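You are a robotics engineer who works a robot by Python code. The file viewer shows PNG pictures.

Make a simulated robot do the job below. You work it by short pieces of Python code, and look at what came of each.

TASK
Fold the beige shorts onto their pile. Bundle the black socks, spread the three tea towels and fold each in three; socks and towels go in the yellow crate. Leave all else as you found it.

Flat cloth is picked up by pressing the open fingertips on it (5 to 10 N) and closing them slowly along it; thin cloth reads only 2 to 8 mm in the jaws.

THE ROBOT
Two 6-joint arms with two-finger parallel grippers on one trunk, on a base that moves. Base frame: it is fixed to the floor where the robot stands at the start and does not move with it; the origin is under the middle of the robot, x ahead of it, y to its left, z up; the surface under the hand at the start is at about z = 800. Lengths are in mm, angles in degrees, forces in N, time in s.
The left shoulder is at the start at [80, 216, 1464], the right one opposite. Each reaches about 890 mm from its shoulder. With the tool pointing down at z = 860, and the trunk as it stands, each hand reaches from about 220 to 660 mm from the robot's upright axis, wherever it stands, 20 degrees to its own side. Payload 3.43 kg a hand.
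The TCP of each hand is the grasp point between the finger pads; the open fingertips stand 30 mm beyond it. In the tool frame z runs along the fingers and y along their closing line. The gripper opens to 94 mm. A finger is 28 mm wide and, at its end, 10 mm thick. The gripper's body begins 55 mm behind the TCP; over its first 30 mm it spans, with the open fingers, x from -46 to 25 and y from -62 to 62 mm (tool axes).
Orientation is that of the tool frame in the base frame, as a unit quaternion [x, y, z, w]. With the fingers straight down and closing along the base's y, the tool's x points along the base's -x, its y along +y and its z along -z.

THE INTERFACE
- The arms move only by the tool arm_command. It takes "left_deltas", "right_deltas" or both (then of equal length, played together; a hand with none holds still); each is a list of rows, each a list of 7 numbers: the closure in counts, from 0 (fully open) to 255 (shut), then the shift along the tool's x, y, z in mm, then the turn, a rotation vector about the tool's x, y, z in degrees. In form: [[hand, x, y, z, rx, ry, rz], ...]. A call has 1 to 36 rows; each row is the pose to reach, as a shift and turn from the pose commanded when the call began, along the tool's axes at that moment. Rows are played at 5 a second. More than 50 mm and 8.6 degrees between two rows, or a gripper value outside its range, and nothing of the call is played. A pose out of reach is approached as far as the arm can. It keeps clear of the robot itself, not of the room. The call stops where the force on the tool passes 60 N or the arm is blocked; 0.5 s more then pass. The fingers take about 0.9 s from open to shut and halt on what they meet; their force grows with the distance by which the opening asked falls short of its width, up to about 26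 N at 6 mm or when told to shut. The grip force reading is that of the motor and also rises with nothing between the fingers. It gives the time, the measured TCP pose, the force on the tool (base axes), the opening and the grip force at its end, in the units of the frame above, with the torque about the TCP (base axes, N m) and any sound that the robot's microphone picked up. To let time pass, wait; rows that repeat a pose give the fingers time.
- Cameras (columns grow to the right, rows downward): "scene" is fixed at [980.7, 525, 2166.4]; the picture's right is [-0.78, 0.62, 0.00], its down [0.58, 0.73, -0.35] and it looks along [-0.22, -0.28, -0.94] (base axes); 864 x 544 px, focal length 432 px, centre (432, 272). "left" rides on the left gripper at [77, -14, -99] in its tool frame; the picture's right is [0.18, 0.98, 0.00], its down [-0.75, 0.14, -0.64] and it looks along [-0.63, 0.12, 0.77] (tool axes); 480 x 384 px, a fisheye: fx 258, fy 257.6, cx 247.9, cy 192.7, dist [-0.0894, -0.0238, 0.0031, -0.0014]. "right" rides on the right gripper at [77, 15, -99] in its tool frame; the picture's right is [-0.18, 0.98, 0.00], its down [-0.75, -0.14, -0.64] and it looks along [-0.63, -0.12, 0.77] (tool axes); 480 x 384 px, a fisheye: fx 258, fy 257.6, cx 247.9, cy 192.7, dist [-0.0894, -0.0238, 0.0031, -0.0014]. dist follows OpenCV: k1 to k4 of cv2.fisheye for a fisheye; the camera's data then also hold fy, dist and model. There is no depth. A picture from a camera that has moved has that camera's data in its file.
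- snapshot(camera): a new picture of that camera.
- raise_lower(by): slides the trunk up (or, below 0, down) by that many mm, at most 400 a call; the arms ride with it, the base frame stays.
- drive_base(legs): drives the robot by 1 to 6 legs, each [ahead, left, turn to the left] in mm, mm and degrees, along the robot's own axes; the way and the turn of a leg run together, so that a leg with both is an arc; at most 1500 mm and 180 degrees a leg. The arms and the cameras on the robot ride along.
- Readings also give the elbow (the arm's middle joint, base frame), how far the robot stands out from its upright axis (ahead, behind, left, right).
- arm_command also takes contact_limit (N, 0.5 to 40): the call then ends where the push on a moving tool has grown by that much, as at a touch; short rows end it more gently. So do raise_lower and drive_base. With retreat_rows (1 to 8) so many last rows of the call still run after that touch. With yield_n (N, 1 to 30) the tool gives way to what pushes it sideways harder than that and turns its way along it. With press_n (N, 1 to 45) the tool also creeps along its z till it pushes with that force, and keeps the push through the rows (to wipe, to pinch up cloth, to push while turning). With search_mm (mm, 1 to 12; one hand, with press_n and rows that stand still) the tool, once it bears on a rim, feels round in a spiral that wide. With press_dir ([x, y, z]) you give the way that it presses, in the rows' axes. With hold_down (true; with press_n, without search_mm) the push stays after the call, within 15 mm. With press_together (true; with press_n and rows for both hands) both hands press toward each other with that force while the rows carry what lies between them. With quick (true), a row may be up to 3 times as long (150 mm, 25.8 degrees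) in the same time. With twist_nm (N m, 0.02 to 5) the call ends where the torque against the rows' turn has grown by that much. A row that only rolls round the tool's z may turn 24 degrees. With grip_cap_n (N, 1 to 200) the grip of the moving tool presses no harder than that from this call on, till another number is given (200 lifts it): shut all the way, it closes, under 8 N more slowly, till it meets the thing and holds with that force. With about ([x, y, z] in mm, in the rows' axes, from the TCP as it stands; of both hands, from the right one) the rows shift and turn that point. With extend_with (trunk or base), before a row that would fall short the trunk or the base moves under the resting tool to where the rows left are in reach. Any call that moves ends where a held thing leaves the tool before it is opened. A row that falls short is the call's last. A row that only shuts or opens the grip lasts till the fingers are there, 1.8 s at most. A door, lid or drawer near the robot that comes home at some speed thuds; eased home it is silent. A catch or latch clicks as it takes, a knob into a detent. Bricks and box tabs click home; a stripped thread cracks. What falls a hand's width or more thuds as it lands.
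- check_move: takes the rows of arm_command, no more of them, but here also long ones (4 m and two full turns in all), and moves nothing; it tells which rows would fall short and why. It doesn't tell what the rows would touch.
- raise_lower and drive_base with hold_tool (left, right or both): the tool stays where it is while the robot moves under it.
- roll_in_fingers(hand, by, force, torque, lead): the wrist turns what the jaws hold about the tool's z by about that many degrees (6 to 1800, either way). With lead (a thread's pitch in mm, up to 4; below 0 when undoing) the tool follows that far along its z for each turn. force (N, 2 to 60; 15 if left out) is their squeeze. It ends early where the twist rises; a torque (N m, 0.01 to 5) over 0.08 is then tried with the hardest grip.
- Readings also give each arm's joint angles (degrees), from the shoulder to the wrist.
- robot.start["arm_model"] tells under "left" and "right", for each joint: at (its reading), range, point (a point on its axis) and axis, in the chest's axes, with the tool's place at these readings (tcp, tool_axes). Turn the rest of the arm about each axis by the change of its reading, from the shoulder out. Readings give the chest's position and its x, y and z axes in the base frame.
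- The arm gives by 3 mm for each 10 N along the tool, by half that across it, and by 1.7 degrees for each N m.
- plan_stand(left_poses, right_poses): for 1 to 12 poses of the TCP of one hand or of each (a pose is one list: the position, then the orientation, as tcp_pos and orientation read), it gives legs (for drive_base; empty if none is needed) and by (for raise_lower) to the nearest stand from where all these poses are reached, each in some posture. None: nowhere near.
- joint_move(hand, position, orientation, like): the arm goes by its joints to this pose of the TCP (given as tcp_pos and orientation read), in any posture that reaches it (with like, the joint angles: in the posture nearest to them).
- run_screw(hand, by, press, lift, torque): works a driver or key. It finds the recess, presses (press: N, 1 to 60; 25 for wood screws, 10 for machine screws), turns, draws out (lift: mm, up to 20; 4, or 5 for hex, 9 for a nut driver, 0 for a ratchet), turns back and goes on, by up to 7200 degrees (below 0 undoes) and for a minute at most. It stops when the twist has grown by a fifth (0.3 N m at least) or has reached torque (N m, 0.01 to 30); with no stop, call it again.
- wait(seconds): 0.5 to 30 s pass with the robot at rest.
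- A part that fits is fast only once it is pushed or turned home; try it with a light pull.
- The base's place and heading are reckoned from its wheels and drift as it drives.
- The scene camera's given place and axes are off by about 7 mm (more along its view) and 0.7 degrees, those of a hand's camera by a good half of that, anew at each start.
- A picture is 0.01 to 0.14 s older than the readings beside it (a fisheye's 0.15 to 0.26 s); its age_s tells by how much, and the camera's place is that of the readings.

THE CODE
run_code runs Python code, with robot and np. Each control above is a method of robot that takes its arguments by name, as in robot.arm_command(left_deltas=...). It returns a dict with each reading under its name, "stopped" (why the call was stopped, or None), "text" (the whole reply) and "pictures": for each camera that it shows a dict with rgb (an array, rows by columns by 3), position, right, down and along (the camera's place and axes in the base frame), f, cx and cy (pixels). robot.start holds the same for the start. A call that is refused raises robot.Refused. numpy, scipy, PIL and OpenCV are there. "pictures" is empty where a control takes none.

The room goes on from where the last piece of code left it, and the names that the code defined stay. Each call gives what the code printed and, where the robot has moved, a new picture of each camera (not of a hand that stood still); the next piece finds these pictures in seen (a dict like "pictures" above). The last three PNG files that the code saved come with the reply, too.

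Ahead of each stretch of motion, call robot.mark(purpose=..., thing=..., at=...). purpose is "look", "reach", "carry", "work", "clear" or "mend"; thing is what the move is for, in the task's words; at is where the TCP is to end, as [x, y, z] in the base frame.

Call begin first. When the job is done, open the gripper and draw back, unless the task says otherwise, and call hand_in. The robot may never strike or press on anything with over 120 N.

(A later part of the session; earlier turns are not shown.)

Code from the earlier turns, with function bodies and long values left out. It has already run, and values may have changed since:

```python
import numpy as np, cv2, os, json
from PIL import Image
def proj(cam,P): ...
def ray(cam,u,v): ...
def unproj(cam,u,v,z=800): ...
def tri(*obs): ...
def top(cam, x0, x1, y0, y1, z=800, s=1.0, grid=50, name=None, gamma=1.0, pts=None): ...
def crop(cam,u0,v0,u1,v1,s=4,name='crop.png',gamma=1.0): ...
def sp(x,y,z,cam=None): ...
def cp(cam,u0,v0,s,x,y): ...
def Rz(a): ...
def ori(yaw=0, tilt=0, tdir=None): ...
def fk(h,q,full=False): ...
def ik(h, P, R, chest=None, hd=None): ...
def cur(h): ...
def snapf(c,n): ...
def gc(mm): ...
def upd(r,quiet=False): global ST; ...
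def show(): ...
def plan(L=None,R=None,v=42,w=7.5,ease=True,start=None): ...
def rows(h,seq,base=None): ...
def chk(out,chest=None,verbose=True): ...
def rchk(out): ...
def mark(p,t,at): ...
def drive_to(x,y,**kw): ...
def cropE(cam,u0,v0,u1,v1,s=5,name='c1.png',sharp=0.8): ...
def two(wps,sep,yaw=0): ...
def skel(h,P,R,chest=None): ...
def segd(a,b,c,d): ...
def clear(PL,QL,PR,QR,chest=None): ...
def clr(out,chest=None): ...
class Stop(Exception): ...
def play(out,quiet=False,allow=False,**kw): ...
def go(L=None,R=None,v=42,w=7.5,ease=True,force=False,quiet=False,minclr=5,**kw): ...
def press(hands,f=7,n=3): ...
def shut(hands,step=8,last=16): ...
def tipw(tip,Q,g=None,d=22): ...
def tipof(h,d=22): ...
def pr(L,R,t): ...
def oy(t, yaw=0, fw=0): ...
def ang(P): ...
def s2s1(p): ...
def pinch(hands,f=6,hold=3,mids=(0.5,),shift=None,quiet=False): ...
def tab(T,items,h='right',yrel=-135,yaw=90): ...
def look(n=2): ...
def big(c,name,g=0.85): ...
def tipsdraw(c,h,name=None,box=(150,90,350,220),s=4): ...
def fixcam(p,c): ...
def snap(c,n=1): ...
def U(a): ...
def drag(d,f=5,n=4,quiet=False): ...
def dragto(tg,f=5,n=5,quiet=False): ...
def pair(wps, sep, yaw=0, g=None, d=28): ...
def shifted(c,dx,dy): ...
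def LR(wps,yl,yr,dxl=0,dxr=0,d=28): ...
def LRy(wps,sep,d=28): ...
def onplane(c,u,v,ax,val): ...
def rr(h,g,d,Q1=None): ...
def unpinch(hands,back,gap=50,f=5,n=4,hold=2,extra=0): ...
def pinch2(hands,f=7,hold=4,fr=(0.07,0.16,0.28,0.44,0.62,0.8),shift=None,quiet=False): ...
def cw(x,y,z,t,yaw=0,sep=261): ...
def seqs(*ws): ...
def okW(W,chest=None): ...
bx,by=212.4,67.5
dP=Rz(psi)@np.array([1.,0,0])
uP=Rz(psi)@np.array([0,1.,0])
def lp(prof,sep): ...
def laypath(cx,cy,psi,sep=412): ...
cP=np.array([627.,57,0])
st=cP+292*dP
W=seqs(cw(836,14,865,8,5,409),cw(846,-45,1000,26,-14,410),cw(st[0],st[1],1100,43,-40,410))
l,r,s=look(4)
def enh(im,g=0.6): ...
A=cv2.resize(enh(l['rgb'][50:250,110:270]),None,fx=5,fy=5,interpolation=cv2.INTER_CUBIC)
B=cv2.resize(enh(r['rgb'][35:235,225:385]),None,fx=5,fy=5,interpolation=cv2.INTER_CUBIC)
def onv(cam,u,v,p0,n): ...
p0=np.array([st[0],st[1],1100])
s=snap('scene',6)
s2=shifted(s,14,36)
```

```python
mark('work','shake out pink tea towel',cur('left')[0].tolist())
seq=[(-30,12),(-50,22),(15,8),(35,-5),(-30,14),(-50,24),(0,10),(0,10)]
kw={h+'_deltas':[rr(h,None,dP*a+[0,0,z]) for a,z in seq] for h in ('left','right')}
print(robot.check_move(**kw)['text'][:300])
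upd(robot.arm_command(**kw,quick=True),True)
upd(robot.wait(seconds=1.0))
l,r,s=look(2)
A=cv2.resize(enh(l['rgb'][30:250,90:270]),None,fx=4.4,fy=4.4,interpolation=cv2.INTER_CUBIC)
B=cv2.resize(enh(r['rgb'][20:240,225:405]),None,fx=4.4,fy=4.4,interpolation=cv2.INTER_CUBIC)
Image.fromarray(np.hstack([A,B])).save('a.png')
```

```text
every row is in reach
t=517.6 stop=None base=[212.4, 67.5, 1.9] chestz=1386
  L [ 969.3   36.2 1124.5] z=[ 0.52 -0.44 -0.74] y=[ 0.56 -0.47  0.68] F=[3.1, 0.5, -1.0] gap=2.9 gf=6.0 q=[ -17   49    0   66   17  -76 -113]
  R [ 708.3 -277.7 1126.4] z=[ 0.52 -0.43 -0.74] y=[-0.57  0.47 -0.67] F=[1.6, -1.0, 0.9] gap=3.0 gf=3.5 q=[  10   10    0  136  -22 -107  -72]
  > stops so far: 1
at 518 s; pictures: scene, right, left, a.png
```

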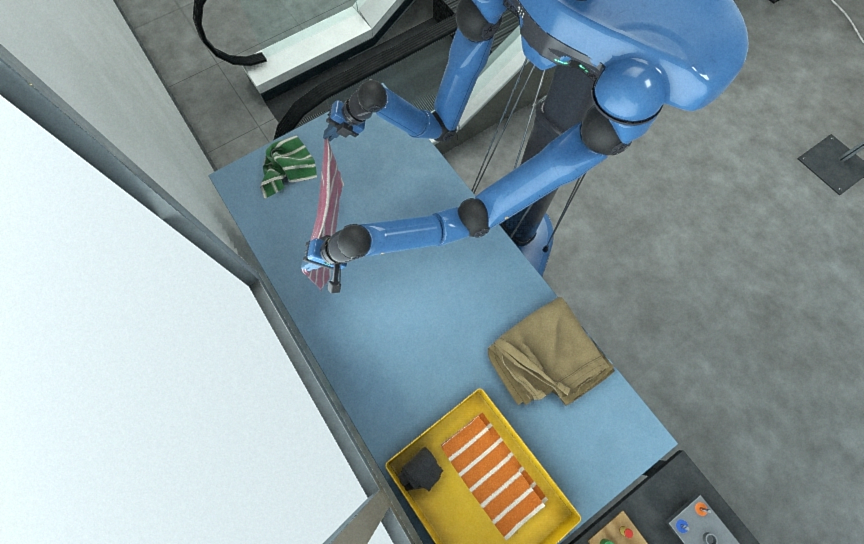

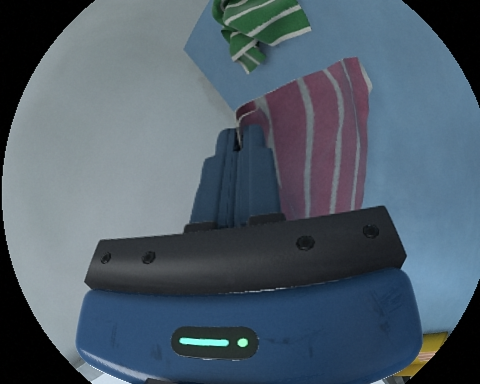

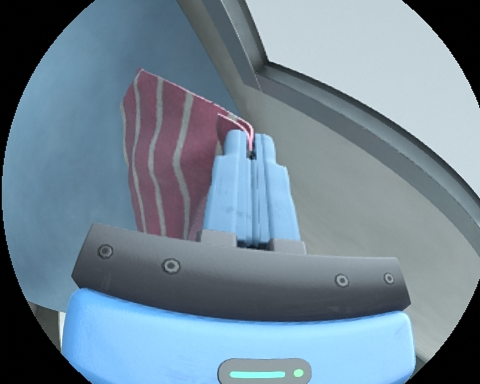

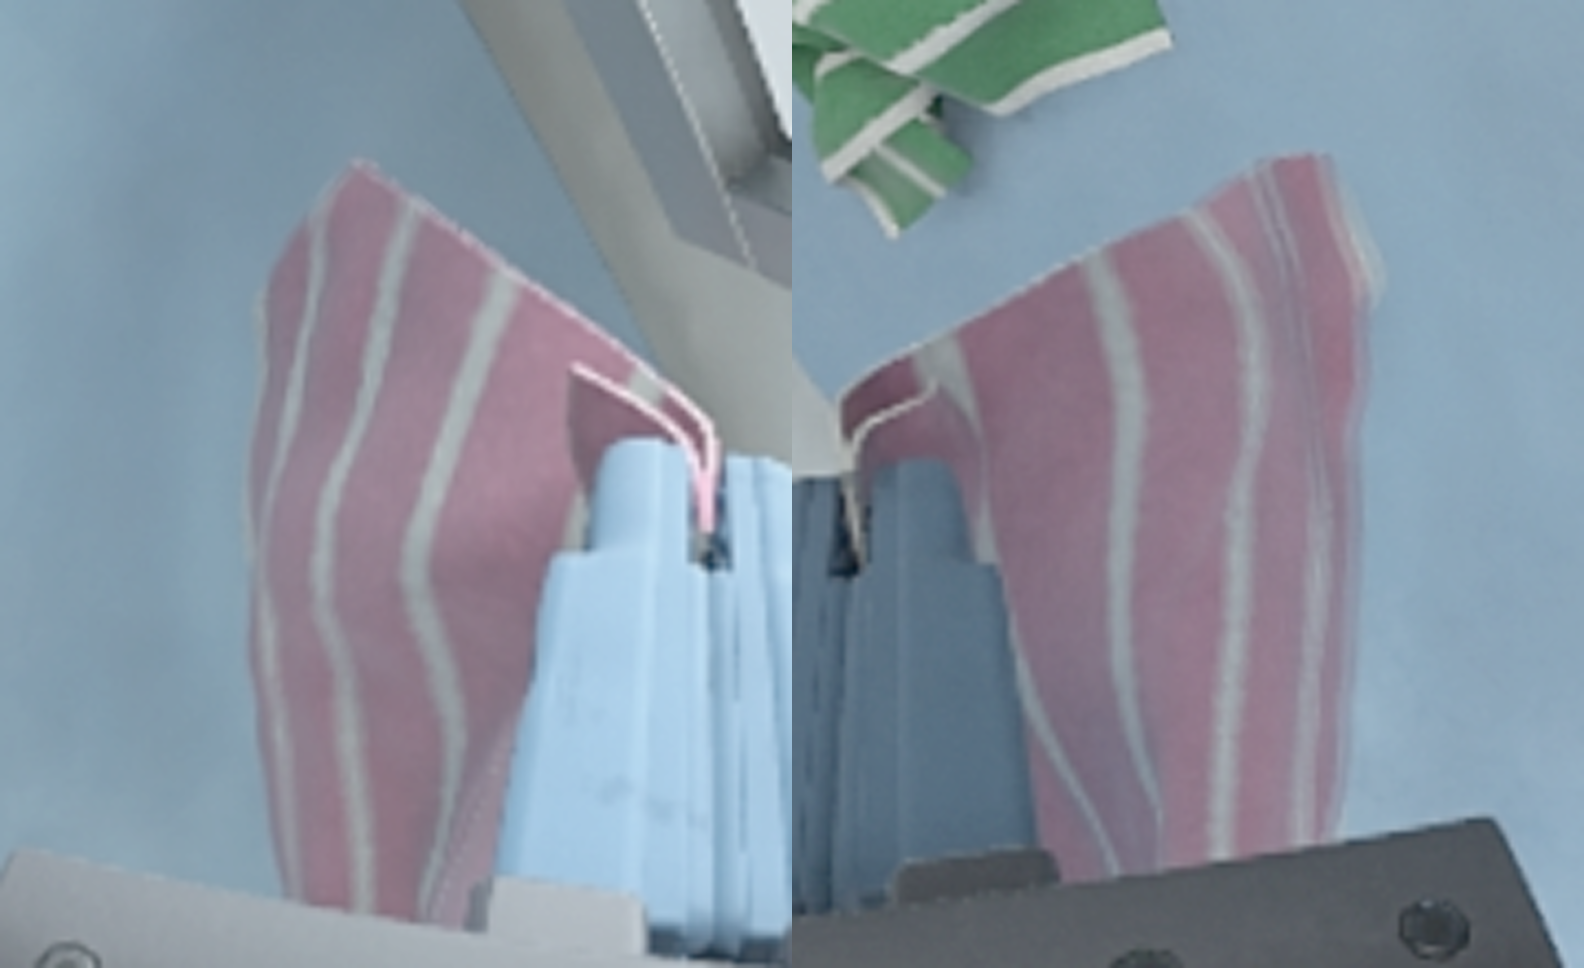

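```python
seq=[(45,15),(65,25),(-30,20),(-55,0),(45,30),(70,40),(-30,15),(-55,-10),(35,40),(35,40),(0,-15),(0,-15)]
kw={h+'_deltas':[rr(h,None,dP*a+[0,0,z]) for a,z in seq] for h in ('left','right')}
t=robot.check_move(**kw)['text']; print(t[:300])
if 'every row is in reach' in t:
    upd(robot.arm_command(**kw,quick=True),True)
    f1=robot.snapshot(camera='scene')['pictures']['scene']
    f2=robot.snapshot(camera='scene')['pictures']['scene']
    f3=robot.snapshot(camera='scene')['pictures']['scene']
    Image.fromarray(np.hstack([cv2.resize(f['rgb'][120:320,270:390],None,fx=4.4,fy=4.4,interpolation=cv2.INTER_CUBIC) for f in (f1,f2,f3)])).save('b.png')
    import time; time.sleep(1.5)
    l,r,s=look(1)
    A=cv2.resize(enh(l['rgb'][30:250,90:270]),None,fx=4.4,fy=4.4,interpolation=cv2.INTER_CUBIC)
    B=cv2.resize(enh(r['rgb'][20:240,225:405]),None,fx=4.4,fy=4.4,interpolation=cv2.INTER_CUBIC)
    Image.fromarray(np.hstack([A,B])).save('a.png'); show()
```

```text
every row is in reach
t=525.7 stop=None base=[212.5, 67.4, 1.9] chestz=1386
  L [ 966.4   39.2 1111.9] z=[ 0.52 -0.44 -0.73] y=[ 0.56 -0.47  0.68] F=[2.6, -0.2, 0.8] gap=2.9 gf=6.1 q=[ -17   47    0   67   17  -75 -114]
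  R [ 705.4 -275.3 1112.6] z=[ 0.52 -0.43 -0.74] y=[-0.57  0.47 -0.67] F=[3.2, -1.8, 1.1] gap=3.0 gf=3.3 q=[   9    8    0  136  -22 -104  -71]
  > left joints allow a turn about the tool's z of: [50.0, -280.0] | right joints allow a turn about the tool's z of: [240.0, -100.0] | stops so far: 1
at 529 s; pictures: scene, right, left, b.png, a.png
```

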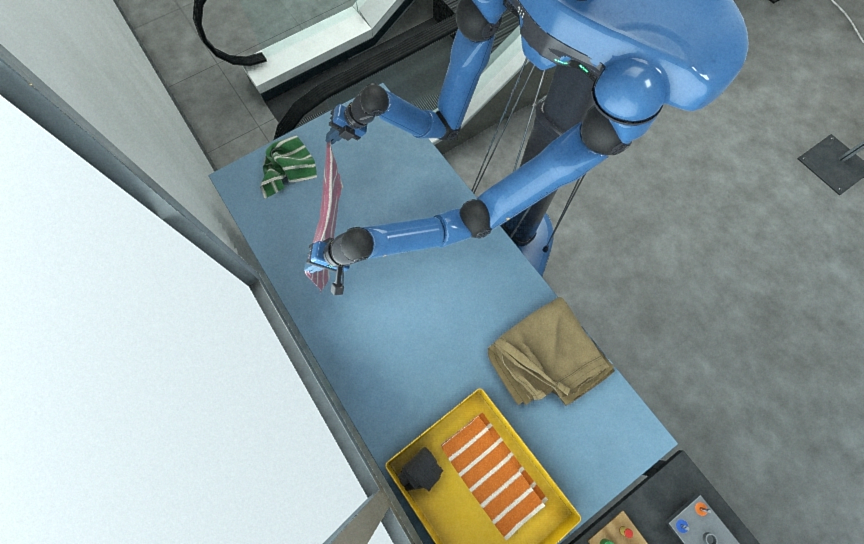

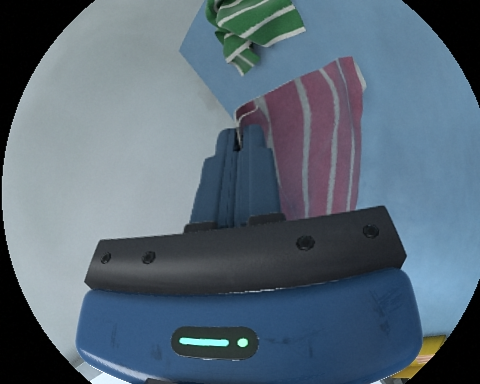

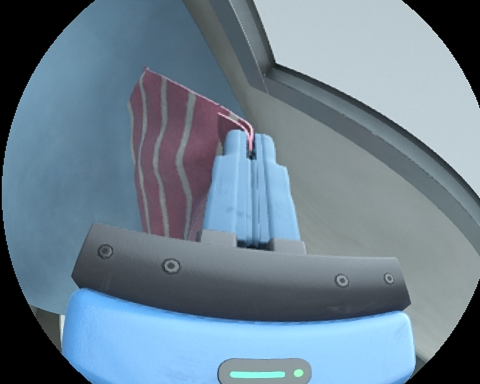

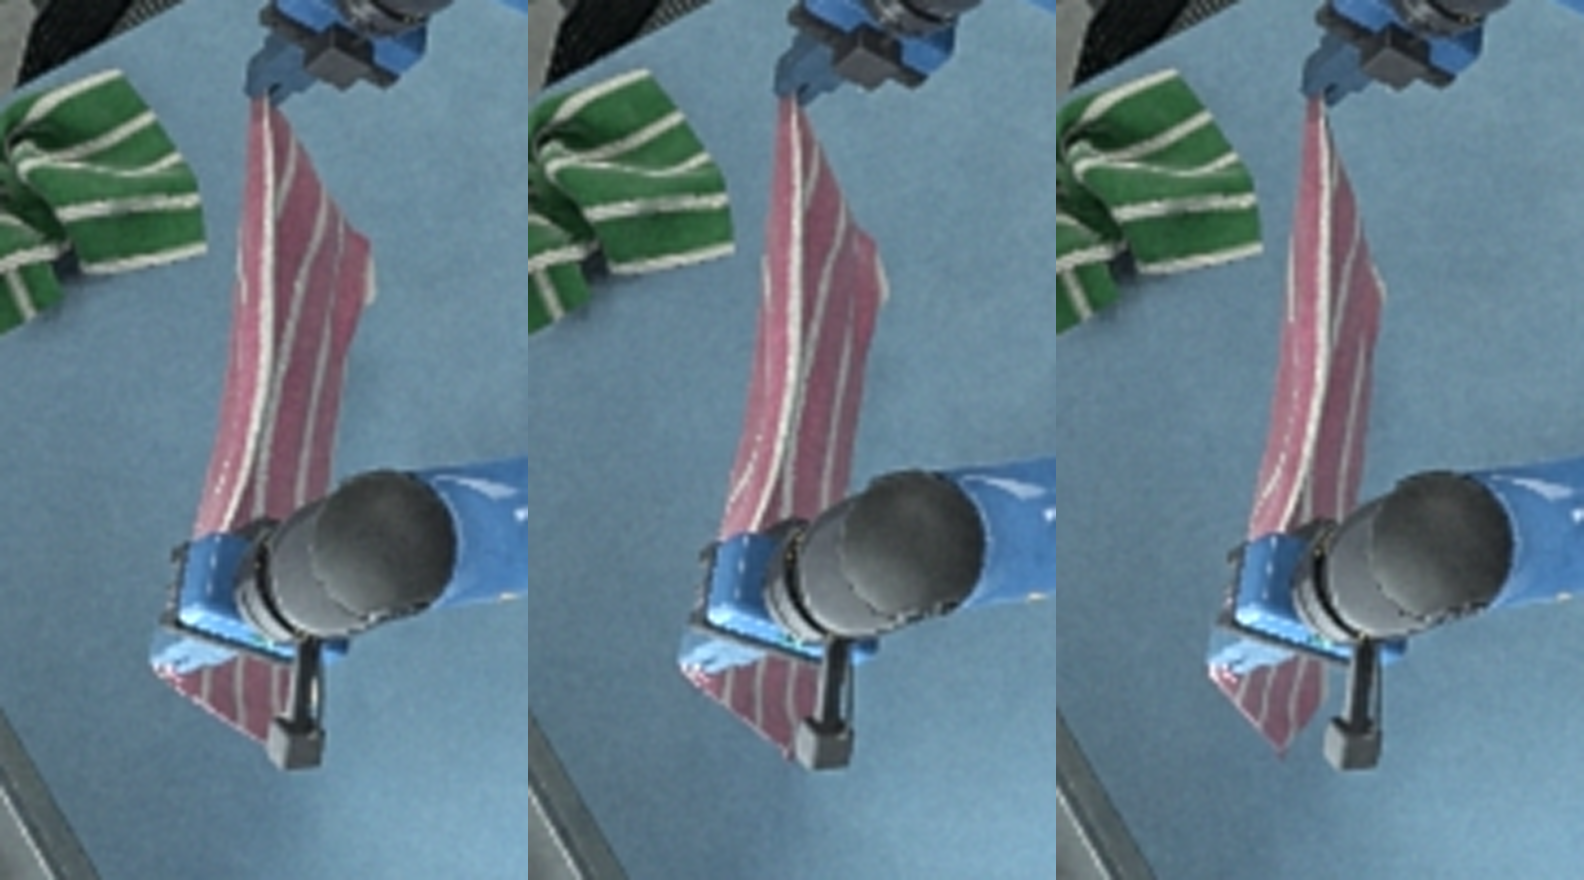

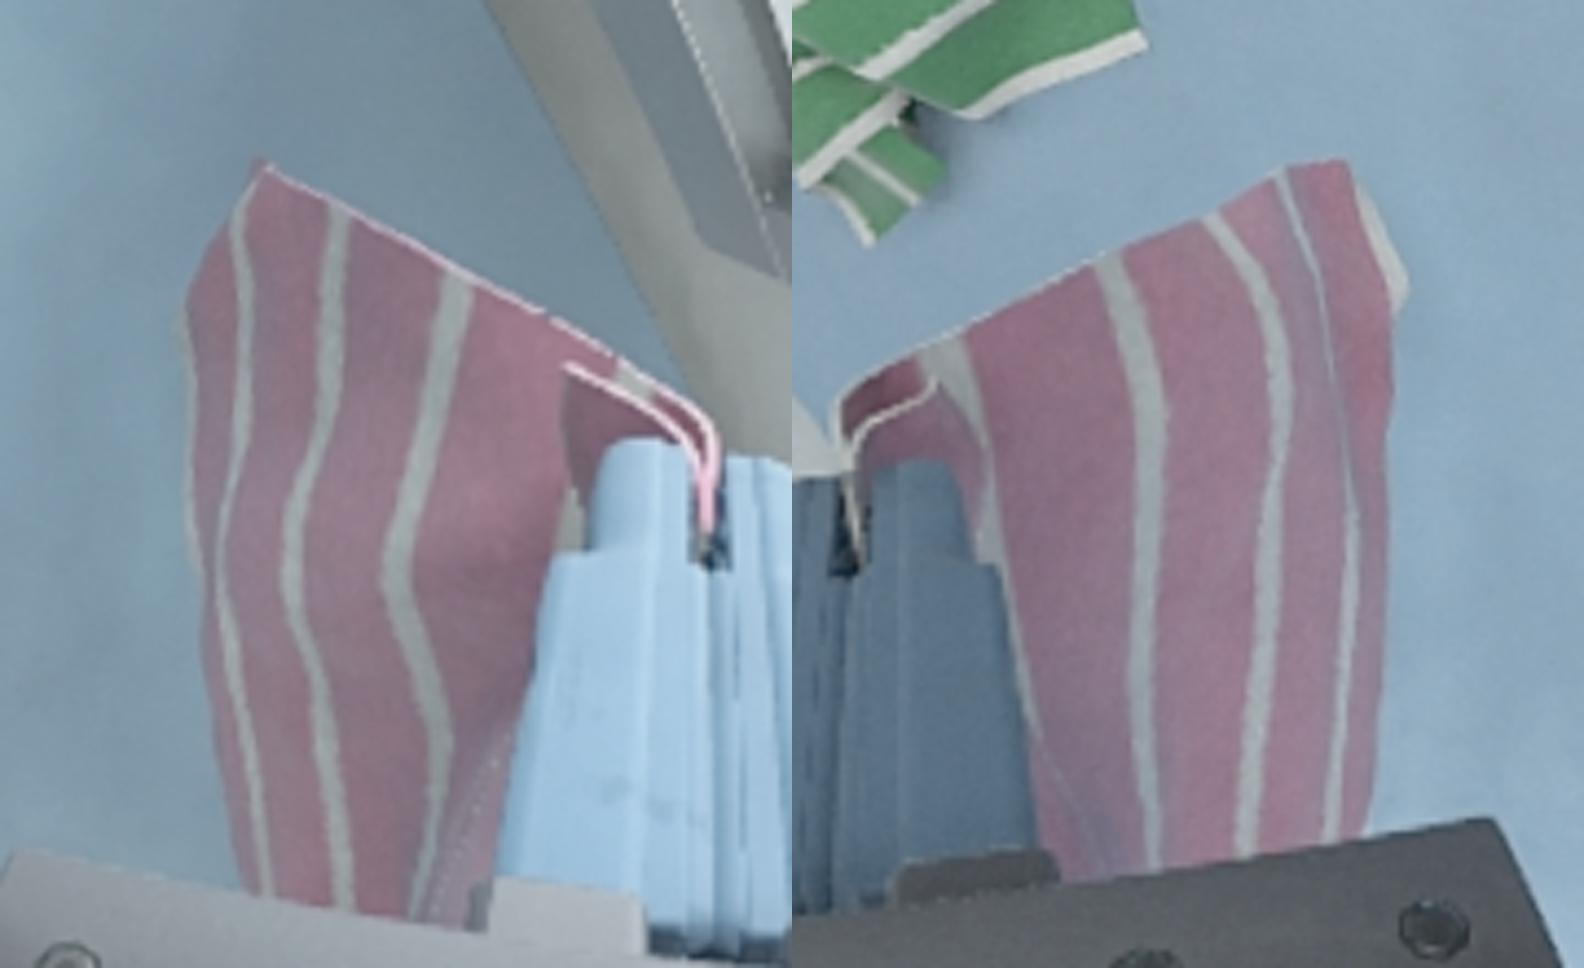

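```python
mark('work','spread pink tea towel',[616,66,870])
W=lp([(284,1060,41),(255,1022,38),(154,952,27),(39,878,12),(-14,843,0)],410)
go(**W,v=[28,30,34,34,28],w=6)
l,r,s=look(2)
top(shifted(s,14,36),350,1050,-400,400,z=803,s=1.4,grid=50,name='a.png')
Image.fromarray(np.hstack([cv2.resize(l['rgb'],None,fx=1.7,fy=1.7,interpolation=cv2.INTER_CUBIC),cv2.resize(r['rgb'],None,fx=1.7,fy=1.7,interpolation=cv2.INTER_CUBIC)])).save('b.png')
```

```text
t=535.2 stop=None base=[212.4, 67.5, 1.9] chestz=1386
  L [499.3 231.4 869. ] z=[ 0.  0. -1.] y=[0.82 0.57 0.  ] F=[0.8, 1.2, 0.3] gap=2.8 gf=5.4 q=[ -16  -21    0  125    0 -104  -41]
  R [ 735.5 -104.   870.1] z=[ 0. -0. -1.] y=[-0.82 -0.57 -0.  ] F=[-0.7, -0.9, -0.7] gap=2.9 gf=3.2 q=[  -4   14    0   89    0 -102 -119]
  > left joints allow a turn about the tool's z of: [130.0, -210.0] | right joints allow a turn about the tool's z of: [290.0, -50.0] | stops so far: 1
at 535 s; pictures: scene, right, left, a.png, b.png
```

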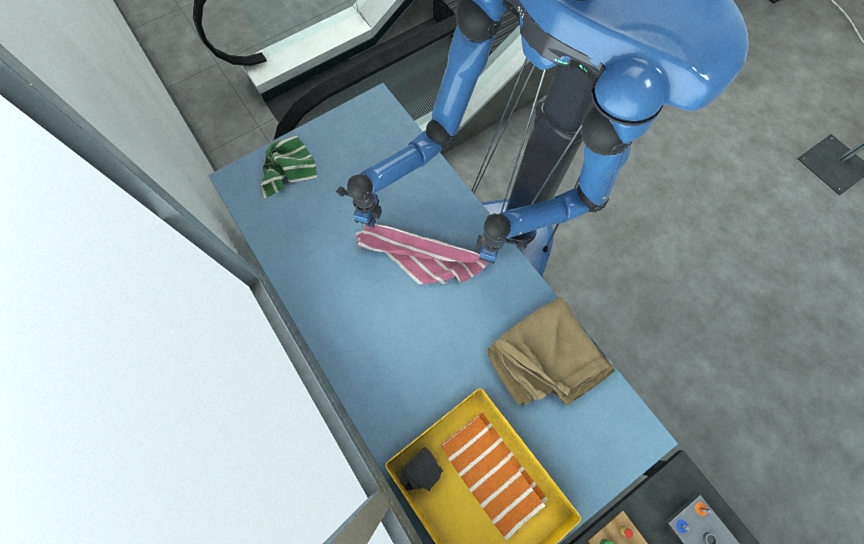

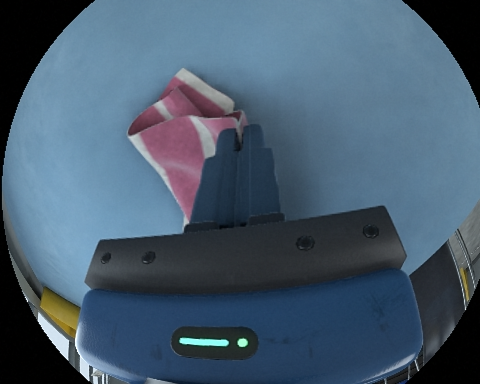

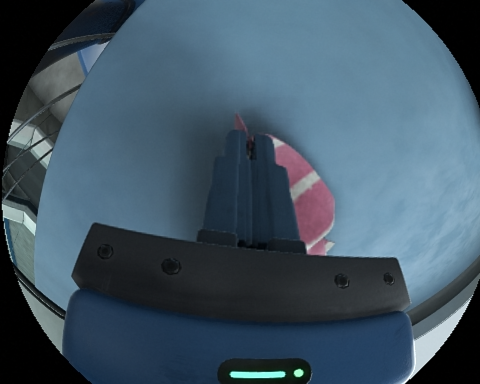

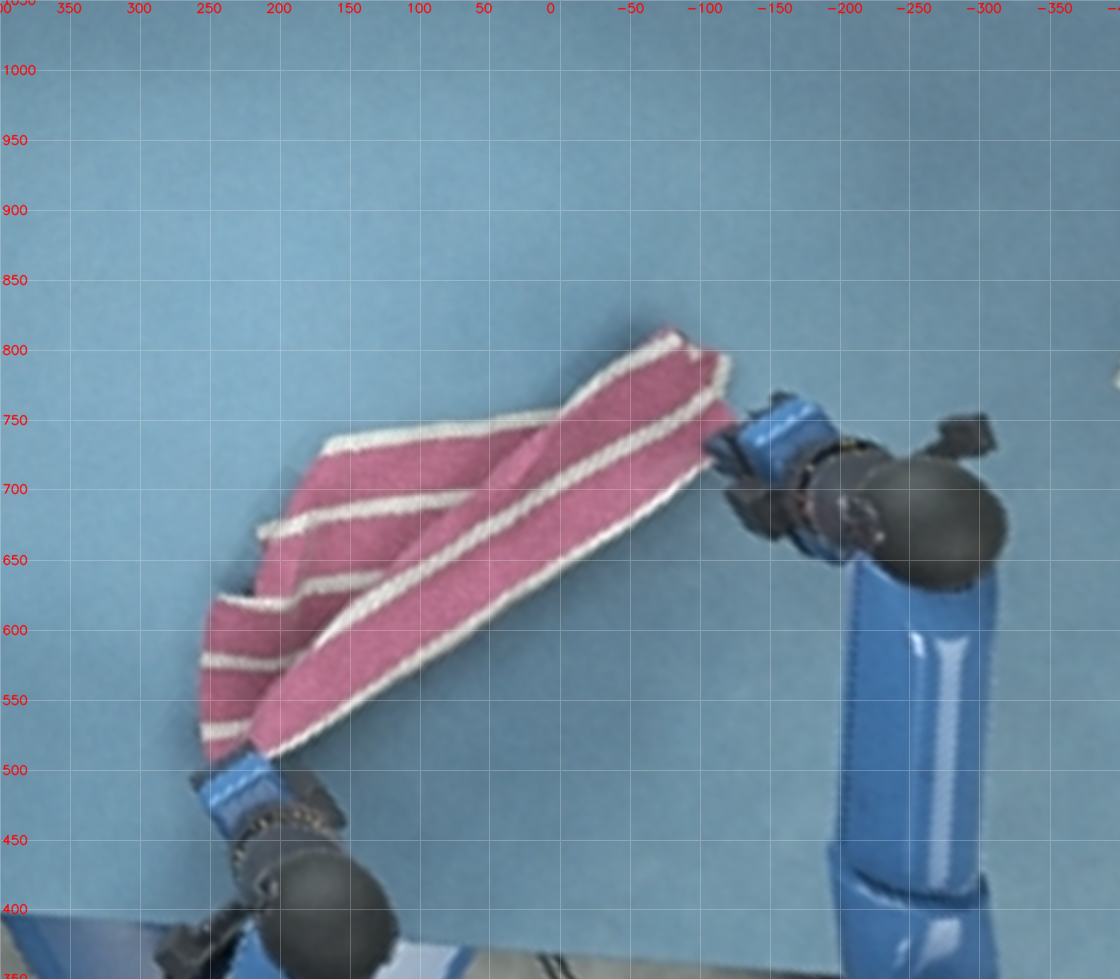

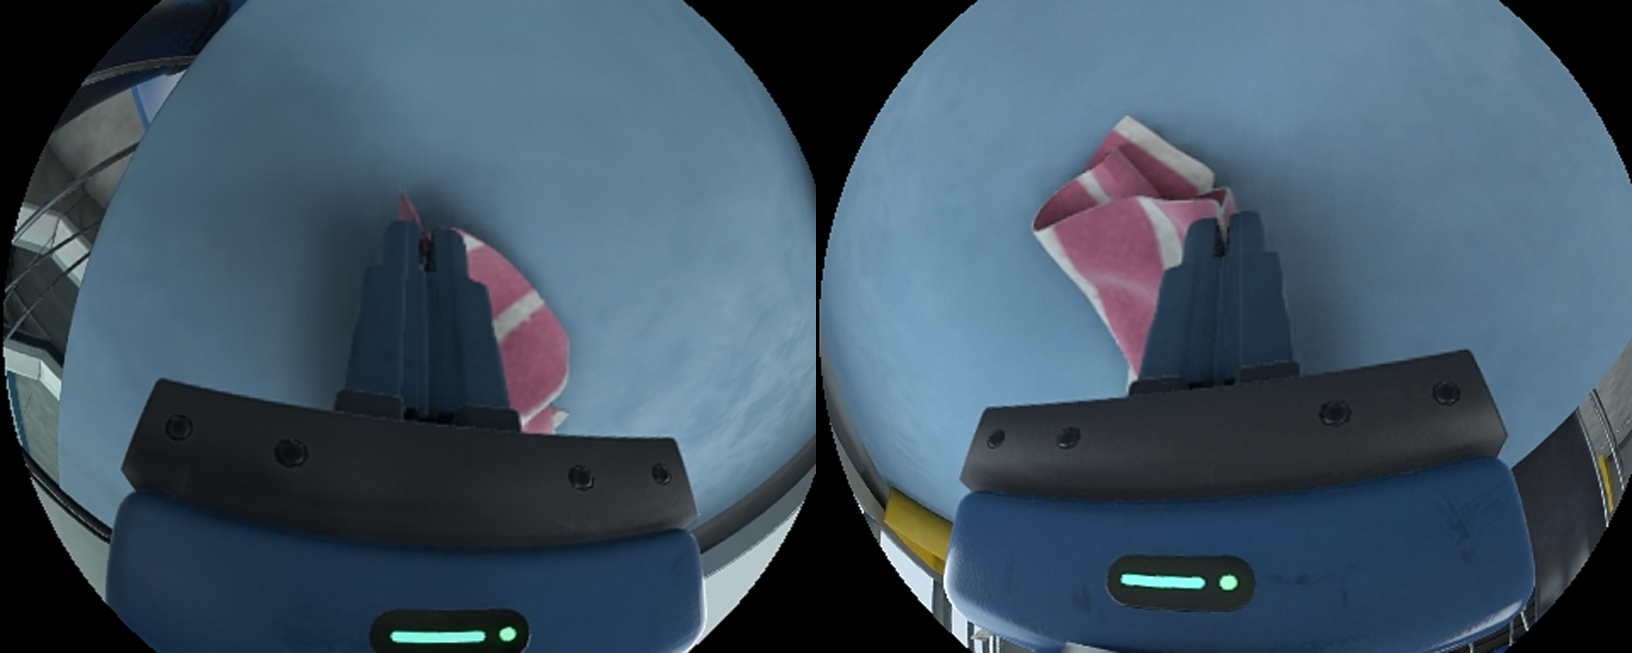

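```python
def frame(cx,cy,ps): return dict(c=np.array([cx,cy,0.]),ps=ps,d=Rz(ps)@np.array([1.,0,0]),u=Rz(ps)@np.array([0,1.,0]))
def lpf(F,prof,sep,g=None): return pair([(*(F['c']+w_[0]*F['d'])[:2],w_[1],w_[2],sep,(w_[3] if len(w_)>3 else g)) for w_ in prof],sep,F['ps'])
def scan():
    for ps in (35,40):
        for rx in (395,410):
            for ry in (-15,10):
                F=frame(bx+rx,by+ry,ps)
                A=okW(lpf(F,[(60,930,18),(200,1040,36),(295,1095,43),(284,1060,41),(255,1022,38),(154,952,27),(39,878,12),(-14,843,0),(0,807,0),(-40,804,0)],410))
                cc=F['c']-74*F['u']+77*F['d']
                B=okW(pair([(cc[0],cc[1],804,0)],263,ps-90))
                print(ps,rx,ry,'lay ok',A[:,:2].all(),'q1',A[:,2:4].min(),'pitch',A[:,4:6].min(),'D',A[:,6:8].min(),A[:,6:8].max(),'| crease',B[0].tolist(),'left start',(F['c']+222*F['u']+295*F['d']).round())
scan()
```

```text
35 395 -15 lay ok True q1 -28 pitch -107 D 304 566 | crease [1, 1, -20, -17, -80, -99, 664, 478, 114] left start [722. 404.   0.]
35 395 10 lay ok True q1 -21 pitch -105 D 302 571 | crease [1, 1, -17, -21, -82, -99, 658, 484, 106] left start [722. 429.   0.]
35 410 -15 lay ok True q1 -27 pitch -108 D 316 580 | crease [1, 1, -19, -17, -75, -99, 676, 487, 115] left start [737. 404.   0.]
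35 410 10 lay ok True q1 -20 pitch -106 D 315 585 | crease [1, 1, -17, -20, -78, -99, 670, 493, 107] left start [737. 429.   0.]
40 395 -15 lay ok True q1 -34 pitch -109 D 290 576 | crease [1, 1, -18, -17, -83, -99, 654, 483, 121] left start [691. 412.   0.]
40 395 10 lay ok True q1 -27 pitch -107 D 288 582 | crease [1, 1, -16, -21, -84, -99, 649, 489, 114] left start [691. 437.   0.]
40 410 -15 lay ok True q1 -32 pitch -109 D 302 591 | crease [1, 1, -18, -16, -79, -99, 666, 493, 121] left start [706. 412.   0.]
40 410 10 lay ok True q1 -25 pitch -107 D 300 596 | crease [1, 1, -15, -20, -81, -99, 661, 499, 114] left start [706. 437.   0.]
at 535 s; pictures: none, as the robot has not moved
```

```python
FP=frame(612,52,40)
mark('mend','spread pink tea towel',(FP['c']+295*FP['d']+[0,0,1120]).tolist())
go(**lpf(FP,[(40,930,16),(185,1050,36),(295,1098,43)],410),v=38,w=7,quiet=True)
l,r,s=look(1)
Image.fromarray(cv2.resize(s['rgb'][200:400,300:540],None,fx=4.5,fy=4.5,interpolation=cv2.INTER_CUBIC)).save('a.png')
show()
```

```text
ik left 4 [ 528.  247. 1004.] {'q1': -28, 'q2': -17, 'q4': 144, 'roll': -23, 'pitch': -115, 'spin': -36, 'D': 281, 'ok': False}
  ik left 5 [ 553.  268. 1028.] {'q1': -23, 'q2': -14, 'q4': 146, 'roll': -26, 'pitch': -116, 'spin': -44, 'D': 275, 'ok': False}
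  ik left 6 [ 580.  292. 1051.] {'q1': -18, 'q2': -10, 'q4': 146, 'roll': -28, 'pitch': -114, 'spin': -51, 'D': 275, 'ok': False}
Traceback (most recent call last):
  File "code185", line 3, in <module>
    go(**lpf(FP,[(40,930,16),(185,1050,36),(295,1098,43)],410),v=38,w=7,quiet=True)
    ~~^^^^^^^^^^^^^^^^^^^^^^^^^^^^^^^^^^^^^^^^^^^^^^^^^^^^^^^^^^^^^^^^^^^^^^^^^^^^^
  File "code45", line 12, in go
    if not chk(out): raise Stop('ik')
                     ^^^^^^^^^^^^^^^^
Stop: ik
at 535 s; pictures: none, as the robot has not moved
```

```python
go(**lpf(FP,[(50,910,16),(170,1005,32),(295,1098,43)],410),v=38,w=7,quiet=True)
l,r,s=look(1)
Image.fromarray(cv2.resize(s['rgb'][200:400,300:540],None,fx=4.5,fy=4.5,interpolation=cv2.INTER_CUBIC)).save('a.png')
show()
```

```text
t=538.3 stop=None base=[212.4, 67.5, 1.9] chestz=1386
  L [ 692.4  387.5 1118. ] z=[ 0.52  0.44 -0.73] y=[0.56 0.47 0.68] F=[1.4, 1.2, -3.6] gap=2.8 gf=6.0 q=[   1    8    0  136  -25 -106  -68]
  R [ 955.2   73.4 1117.7] z=[ 0.52  0.44 -0.73] y=[-0.56 -0.47 -0.68] F=[-1.4, 2.0, -0.5] gap=3.0 gf=4.0 q=[ -11   42    0   77   18  -80 -113]
  > left joints allow a turn about the tool's z of: [100.0, -240.0] | right joints allow a turn about the tool's z of: [280.0, -50.0] | stops so far: 1
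at 539 s; pictures: scene, right, left, a.png
```

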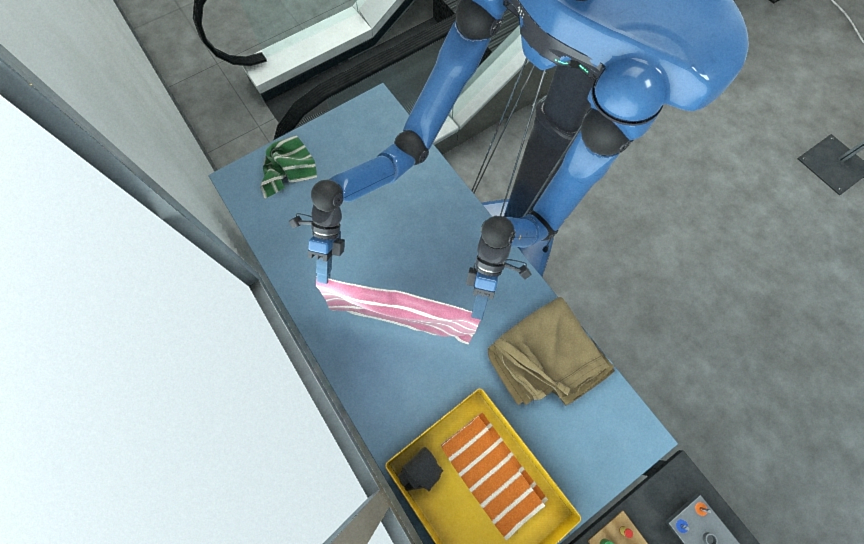

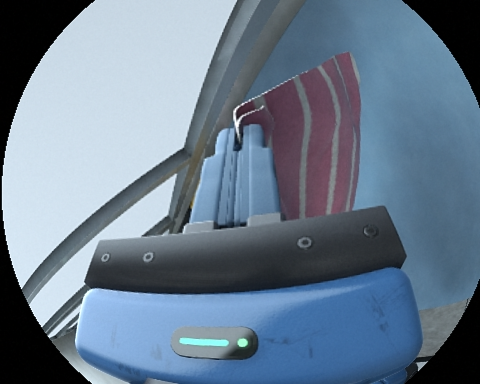

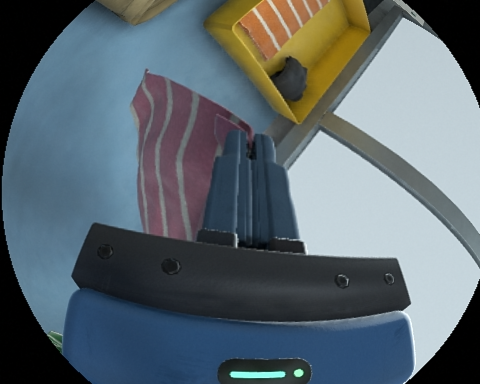

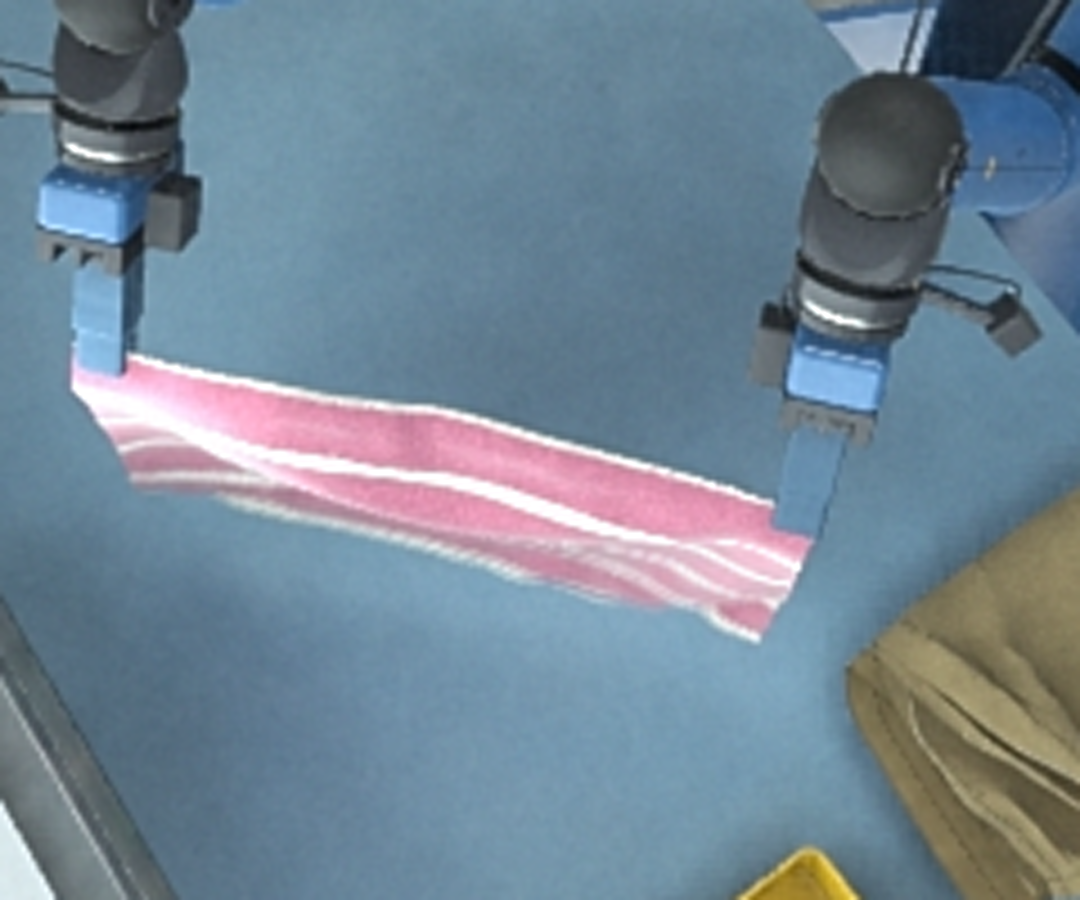

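```python
mark('work','spread pink tea towel',(FP['c']+[0,0,835]).tolist())
go(**lpf(FP,[(284,1062,41),(255,1028,38),(154,958,27),(39,880,12),(-14,843,0)],410),v=[28,30,34,34,28],w=6)
l,r,s=look(2)
top(shifted(s,14,36),350,1050,-300,500,z=803,s=1.4,grid=50,name='a.png')
Image.fromarray(np.hstack([cv2.resize(l['rgb'],None,fx=1.7,fy=1.7,interpolation=cv2.INTER_CUBIC),cv2.resize(r['rgb'],None,fx=1.7,fy=1.7,interpolation=cv2.INTER_CUBIC)])).save('b.png')
```

```text
t=542.2 stop=None base=[212.4, 67.5, 1.9] chestz=1386
  L [470.  200.6 870.4] z=[ 0.  0. -1.] y=[0.76 0.65 0.  ] F=[0.6, -0.5, -2.5] gap=2.8 gf=5.7 q=[ -26  -24    0  127    0 -103  -26]
  R [ 732.3 -114.4  871.6] z=[ 0. -0. -1.] y=[-0.77 -0.64 -0.  ] F=[0.1, 0.2, -1.4] gap=2.9 gf=3.4 q=[  -2   13    0   90    0 -103 -126]
  > left joints allow a turn about the tool's z of: [140.0, -190.0] | right joints allow a turn about the tool's z of: [290.0, -40.0] | stops so far: 1
at 542 s; pictures: scene, right, left, a.png, b.png
```

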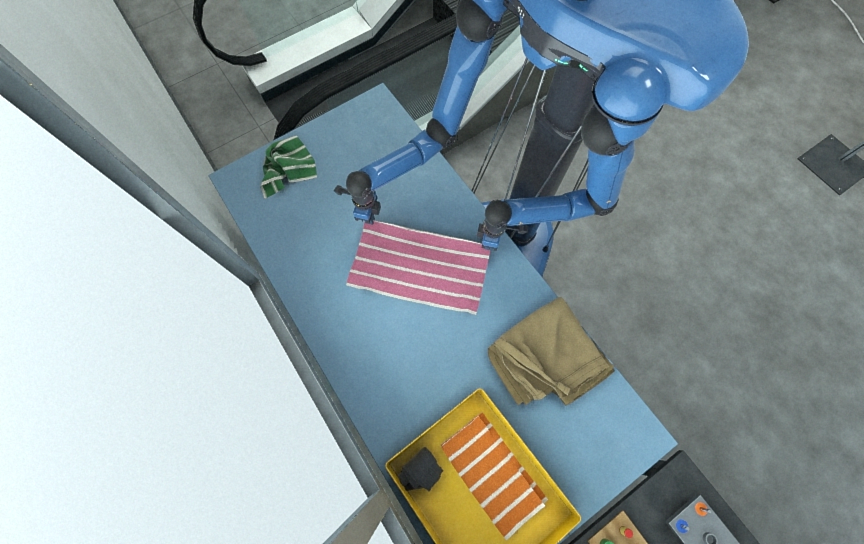

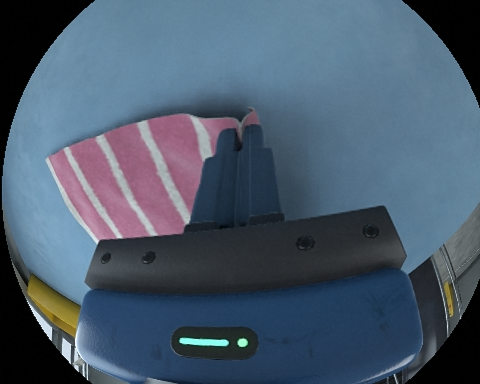

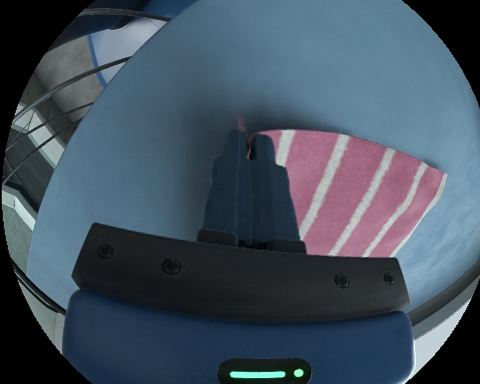

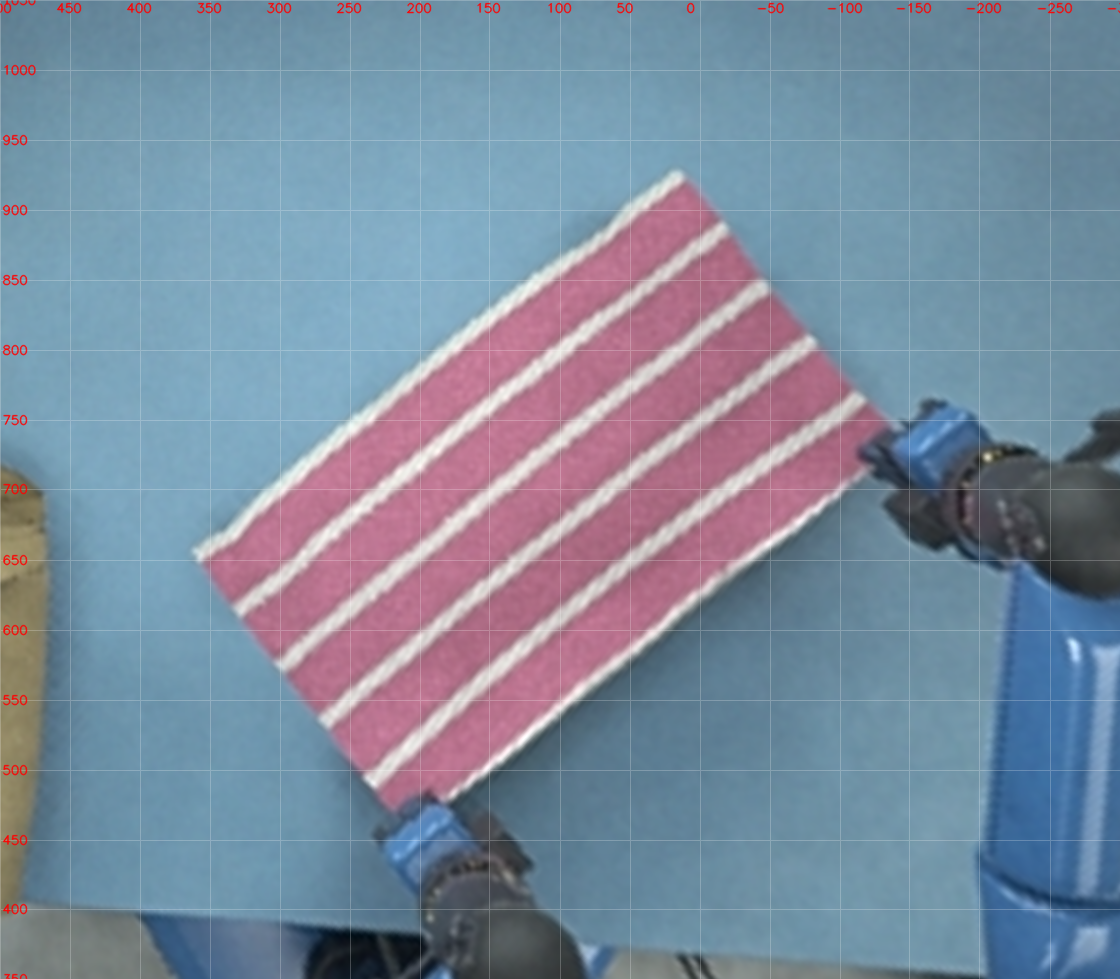

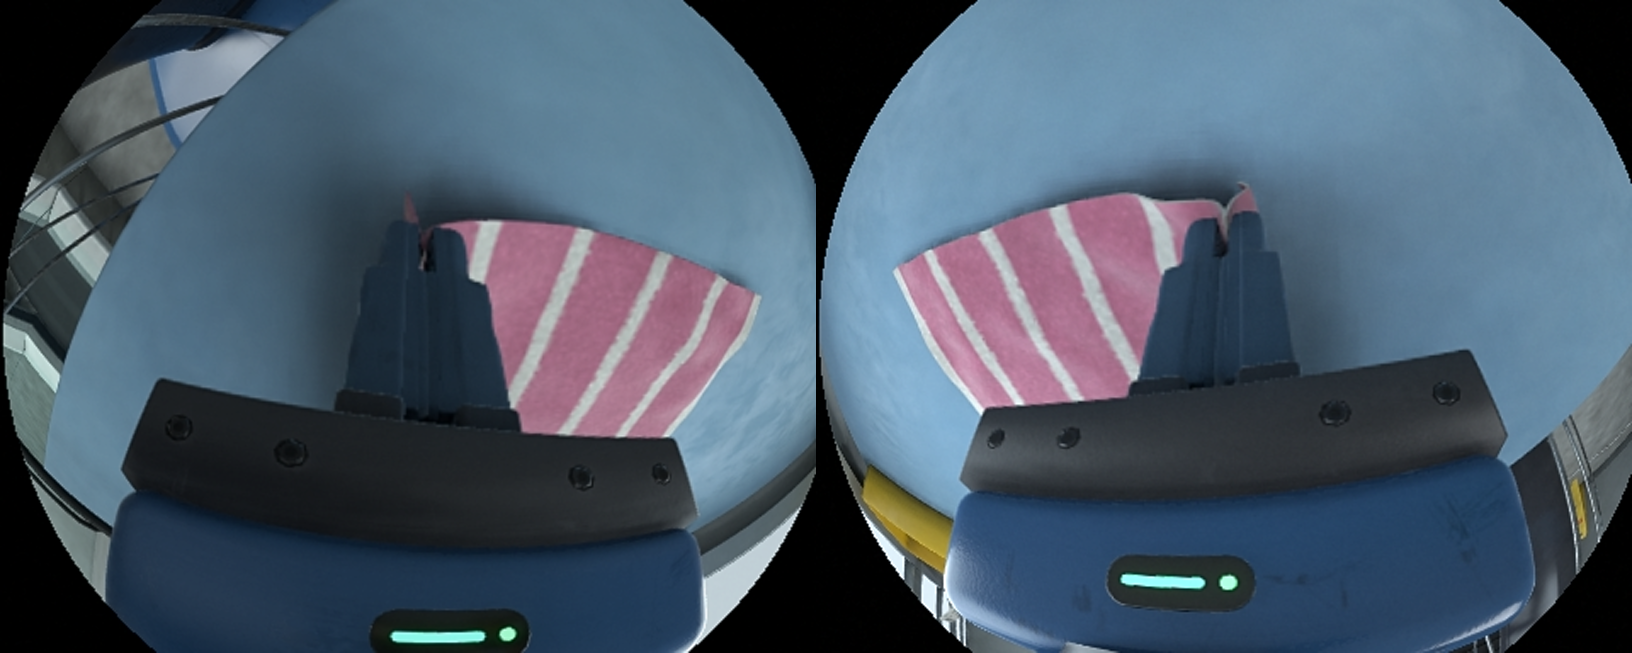

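```python
go(**lpf(FP,[(-4,829,0),(5,808,0)],410),v=18,quiet=True)
l,r,s=look(2)
show()
top(shifted(s,14,36),350,1050,-300,500,z=803,s=1.4,grid=50,name='a.png')
Image.fromarray(np.hstack([cv2.resize(l['rgb'],None,fx=1.7,fy=1.7,interpolation=cv2.INTER_CUBIC),cv2.resize(r['rgb'],None,fx=1.7,fy=1.7,interpolation=cv2.INTER_CUBIC)])).save('b.png')
```

```text
t=543.5 stop=None base=[212.4, 67.5, 1.9] chestz=1386
  L [484.  211.9 835.9] z=[ 0.  0. -1.] y=[0.77 0.64 0.  ] F=[-1.8, 0.0, -0.1] gap=2.9 gf=6.3 q=[-22 -23   0 120   0 -97 -30]
  R [ 747.9 -101.8  835.4] z=[-0.01  0.   -1.  ] y=[-0.77 -0.64  0.  ] F=[-0.8, -1.4, 1.5] gap=3.0 gf=3.9 q=[  -4   16    0   80    0  -96 -124]
  > left joints allow a turn about the tool's z of: [140.0, -200.0] | right joints allow a turn about the tool's z of: [290.0, -40.0] | stops so far: 1
at 544 s; pictures: scene, right, left, a.png, b.png
```

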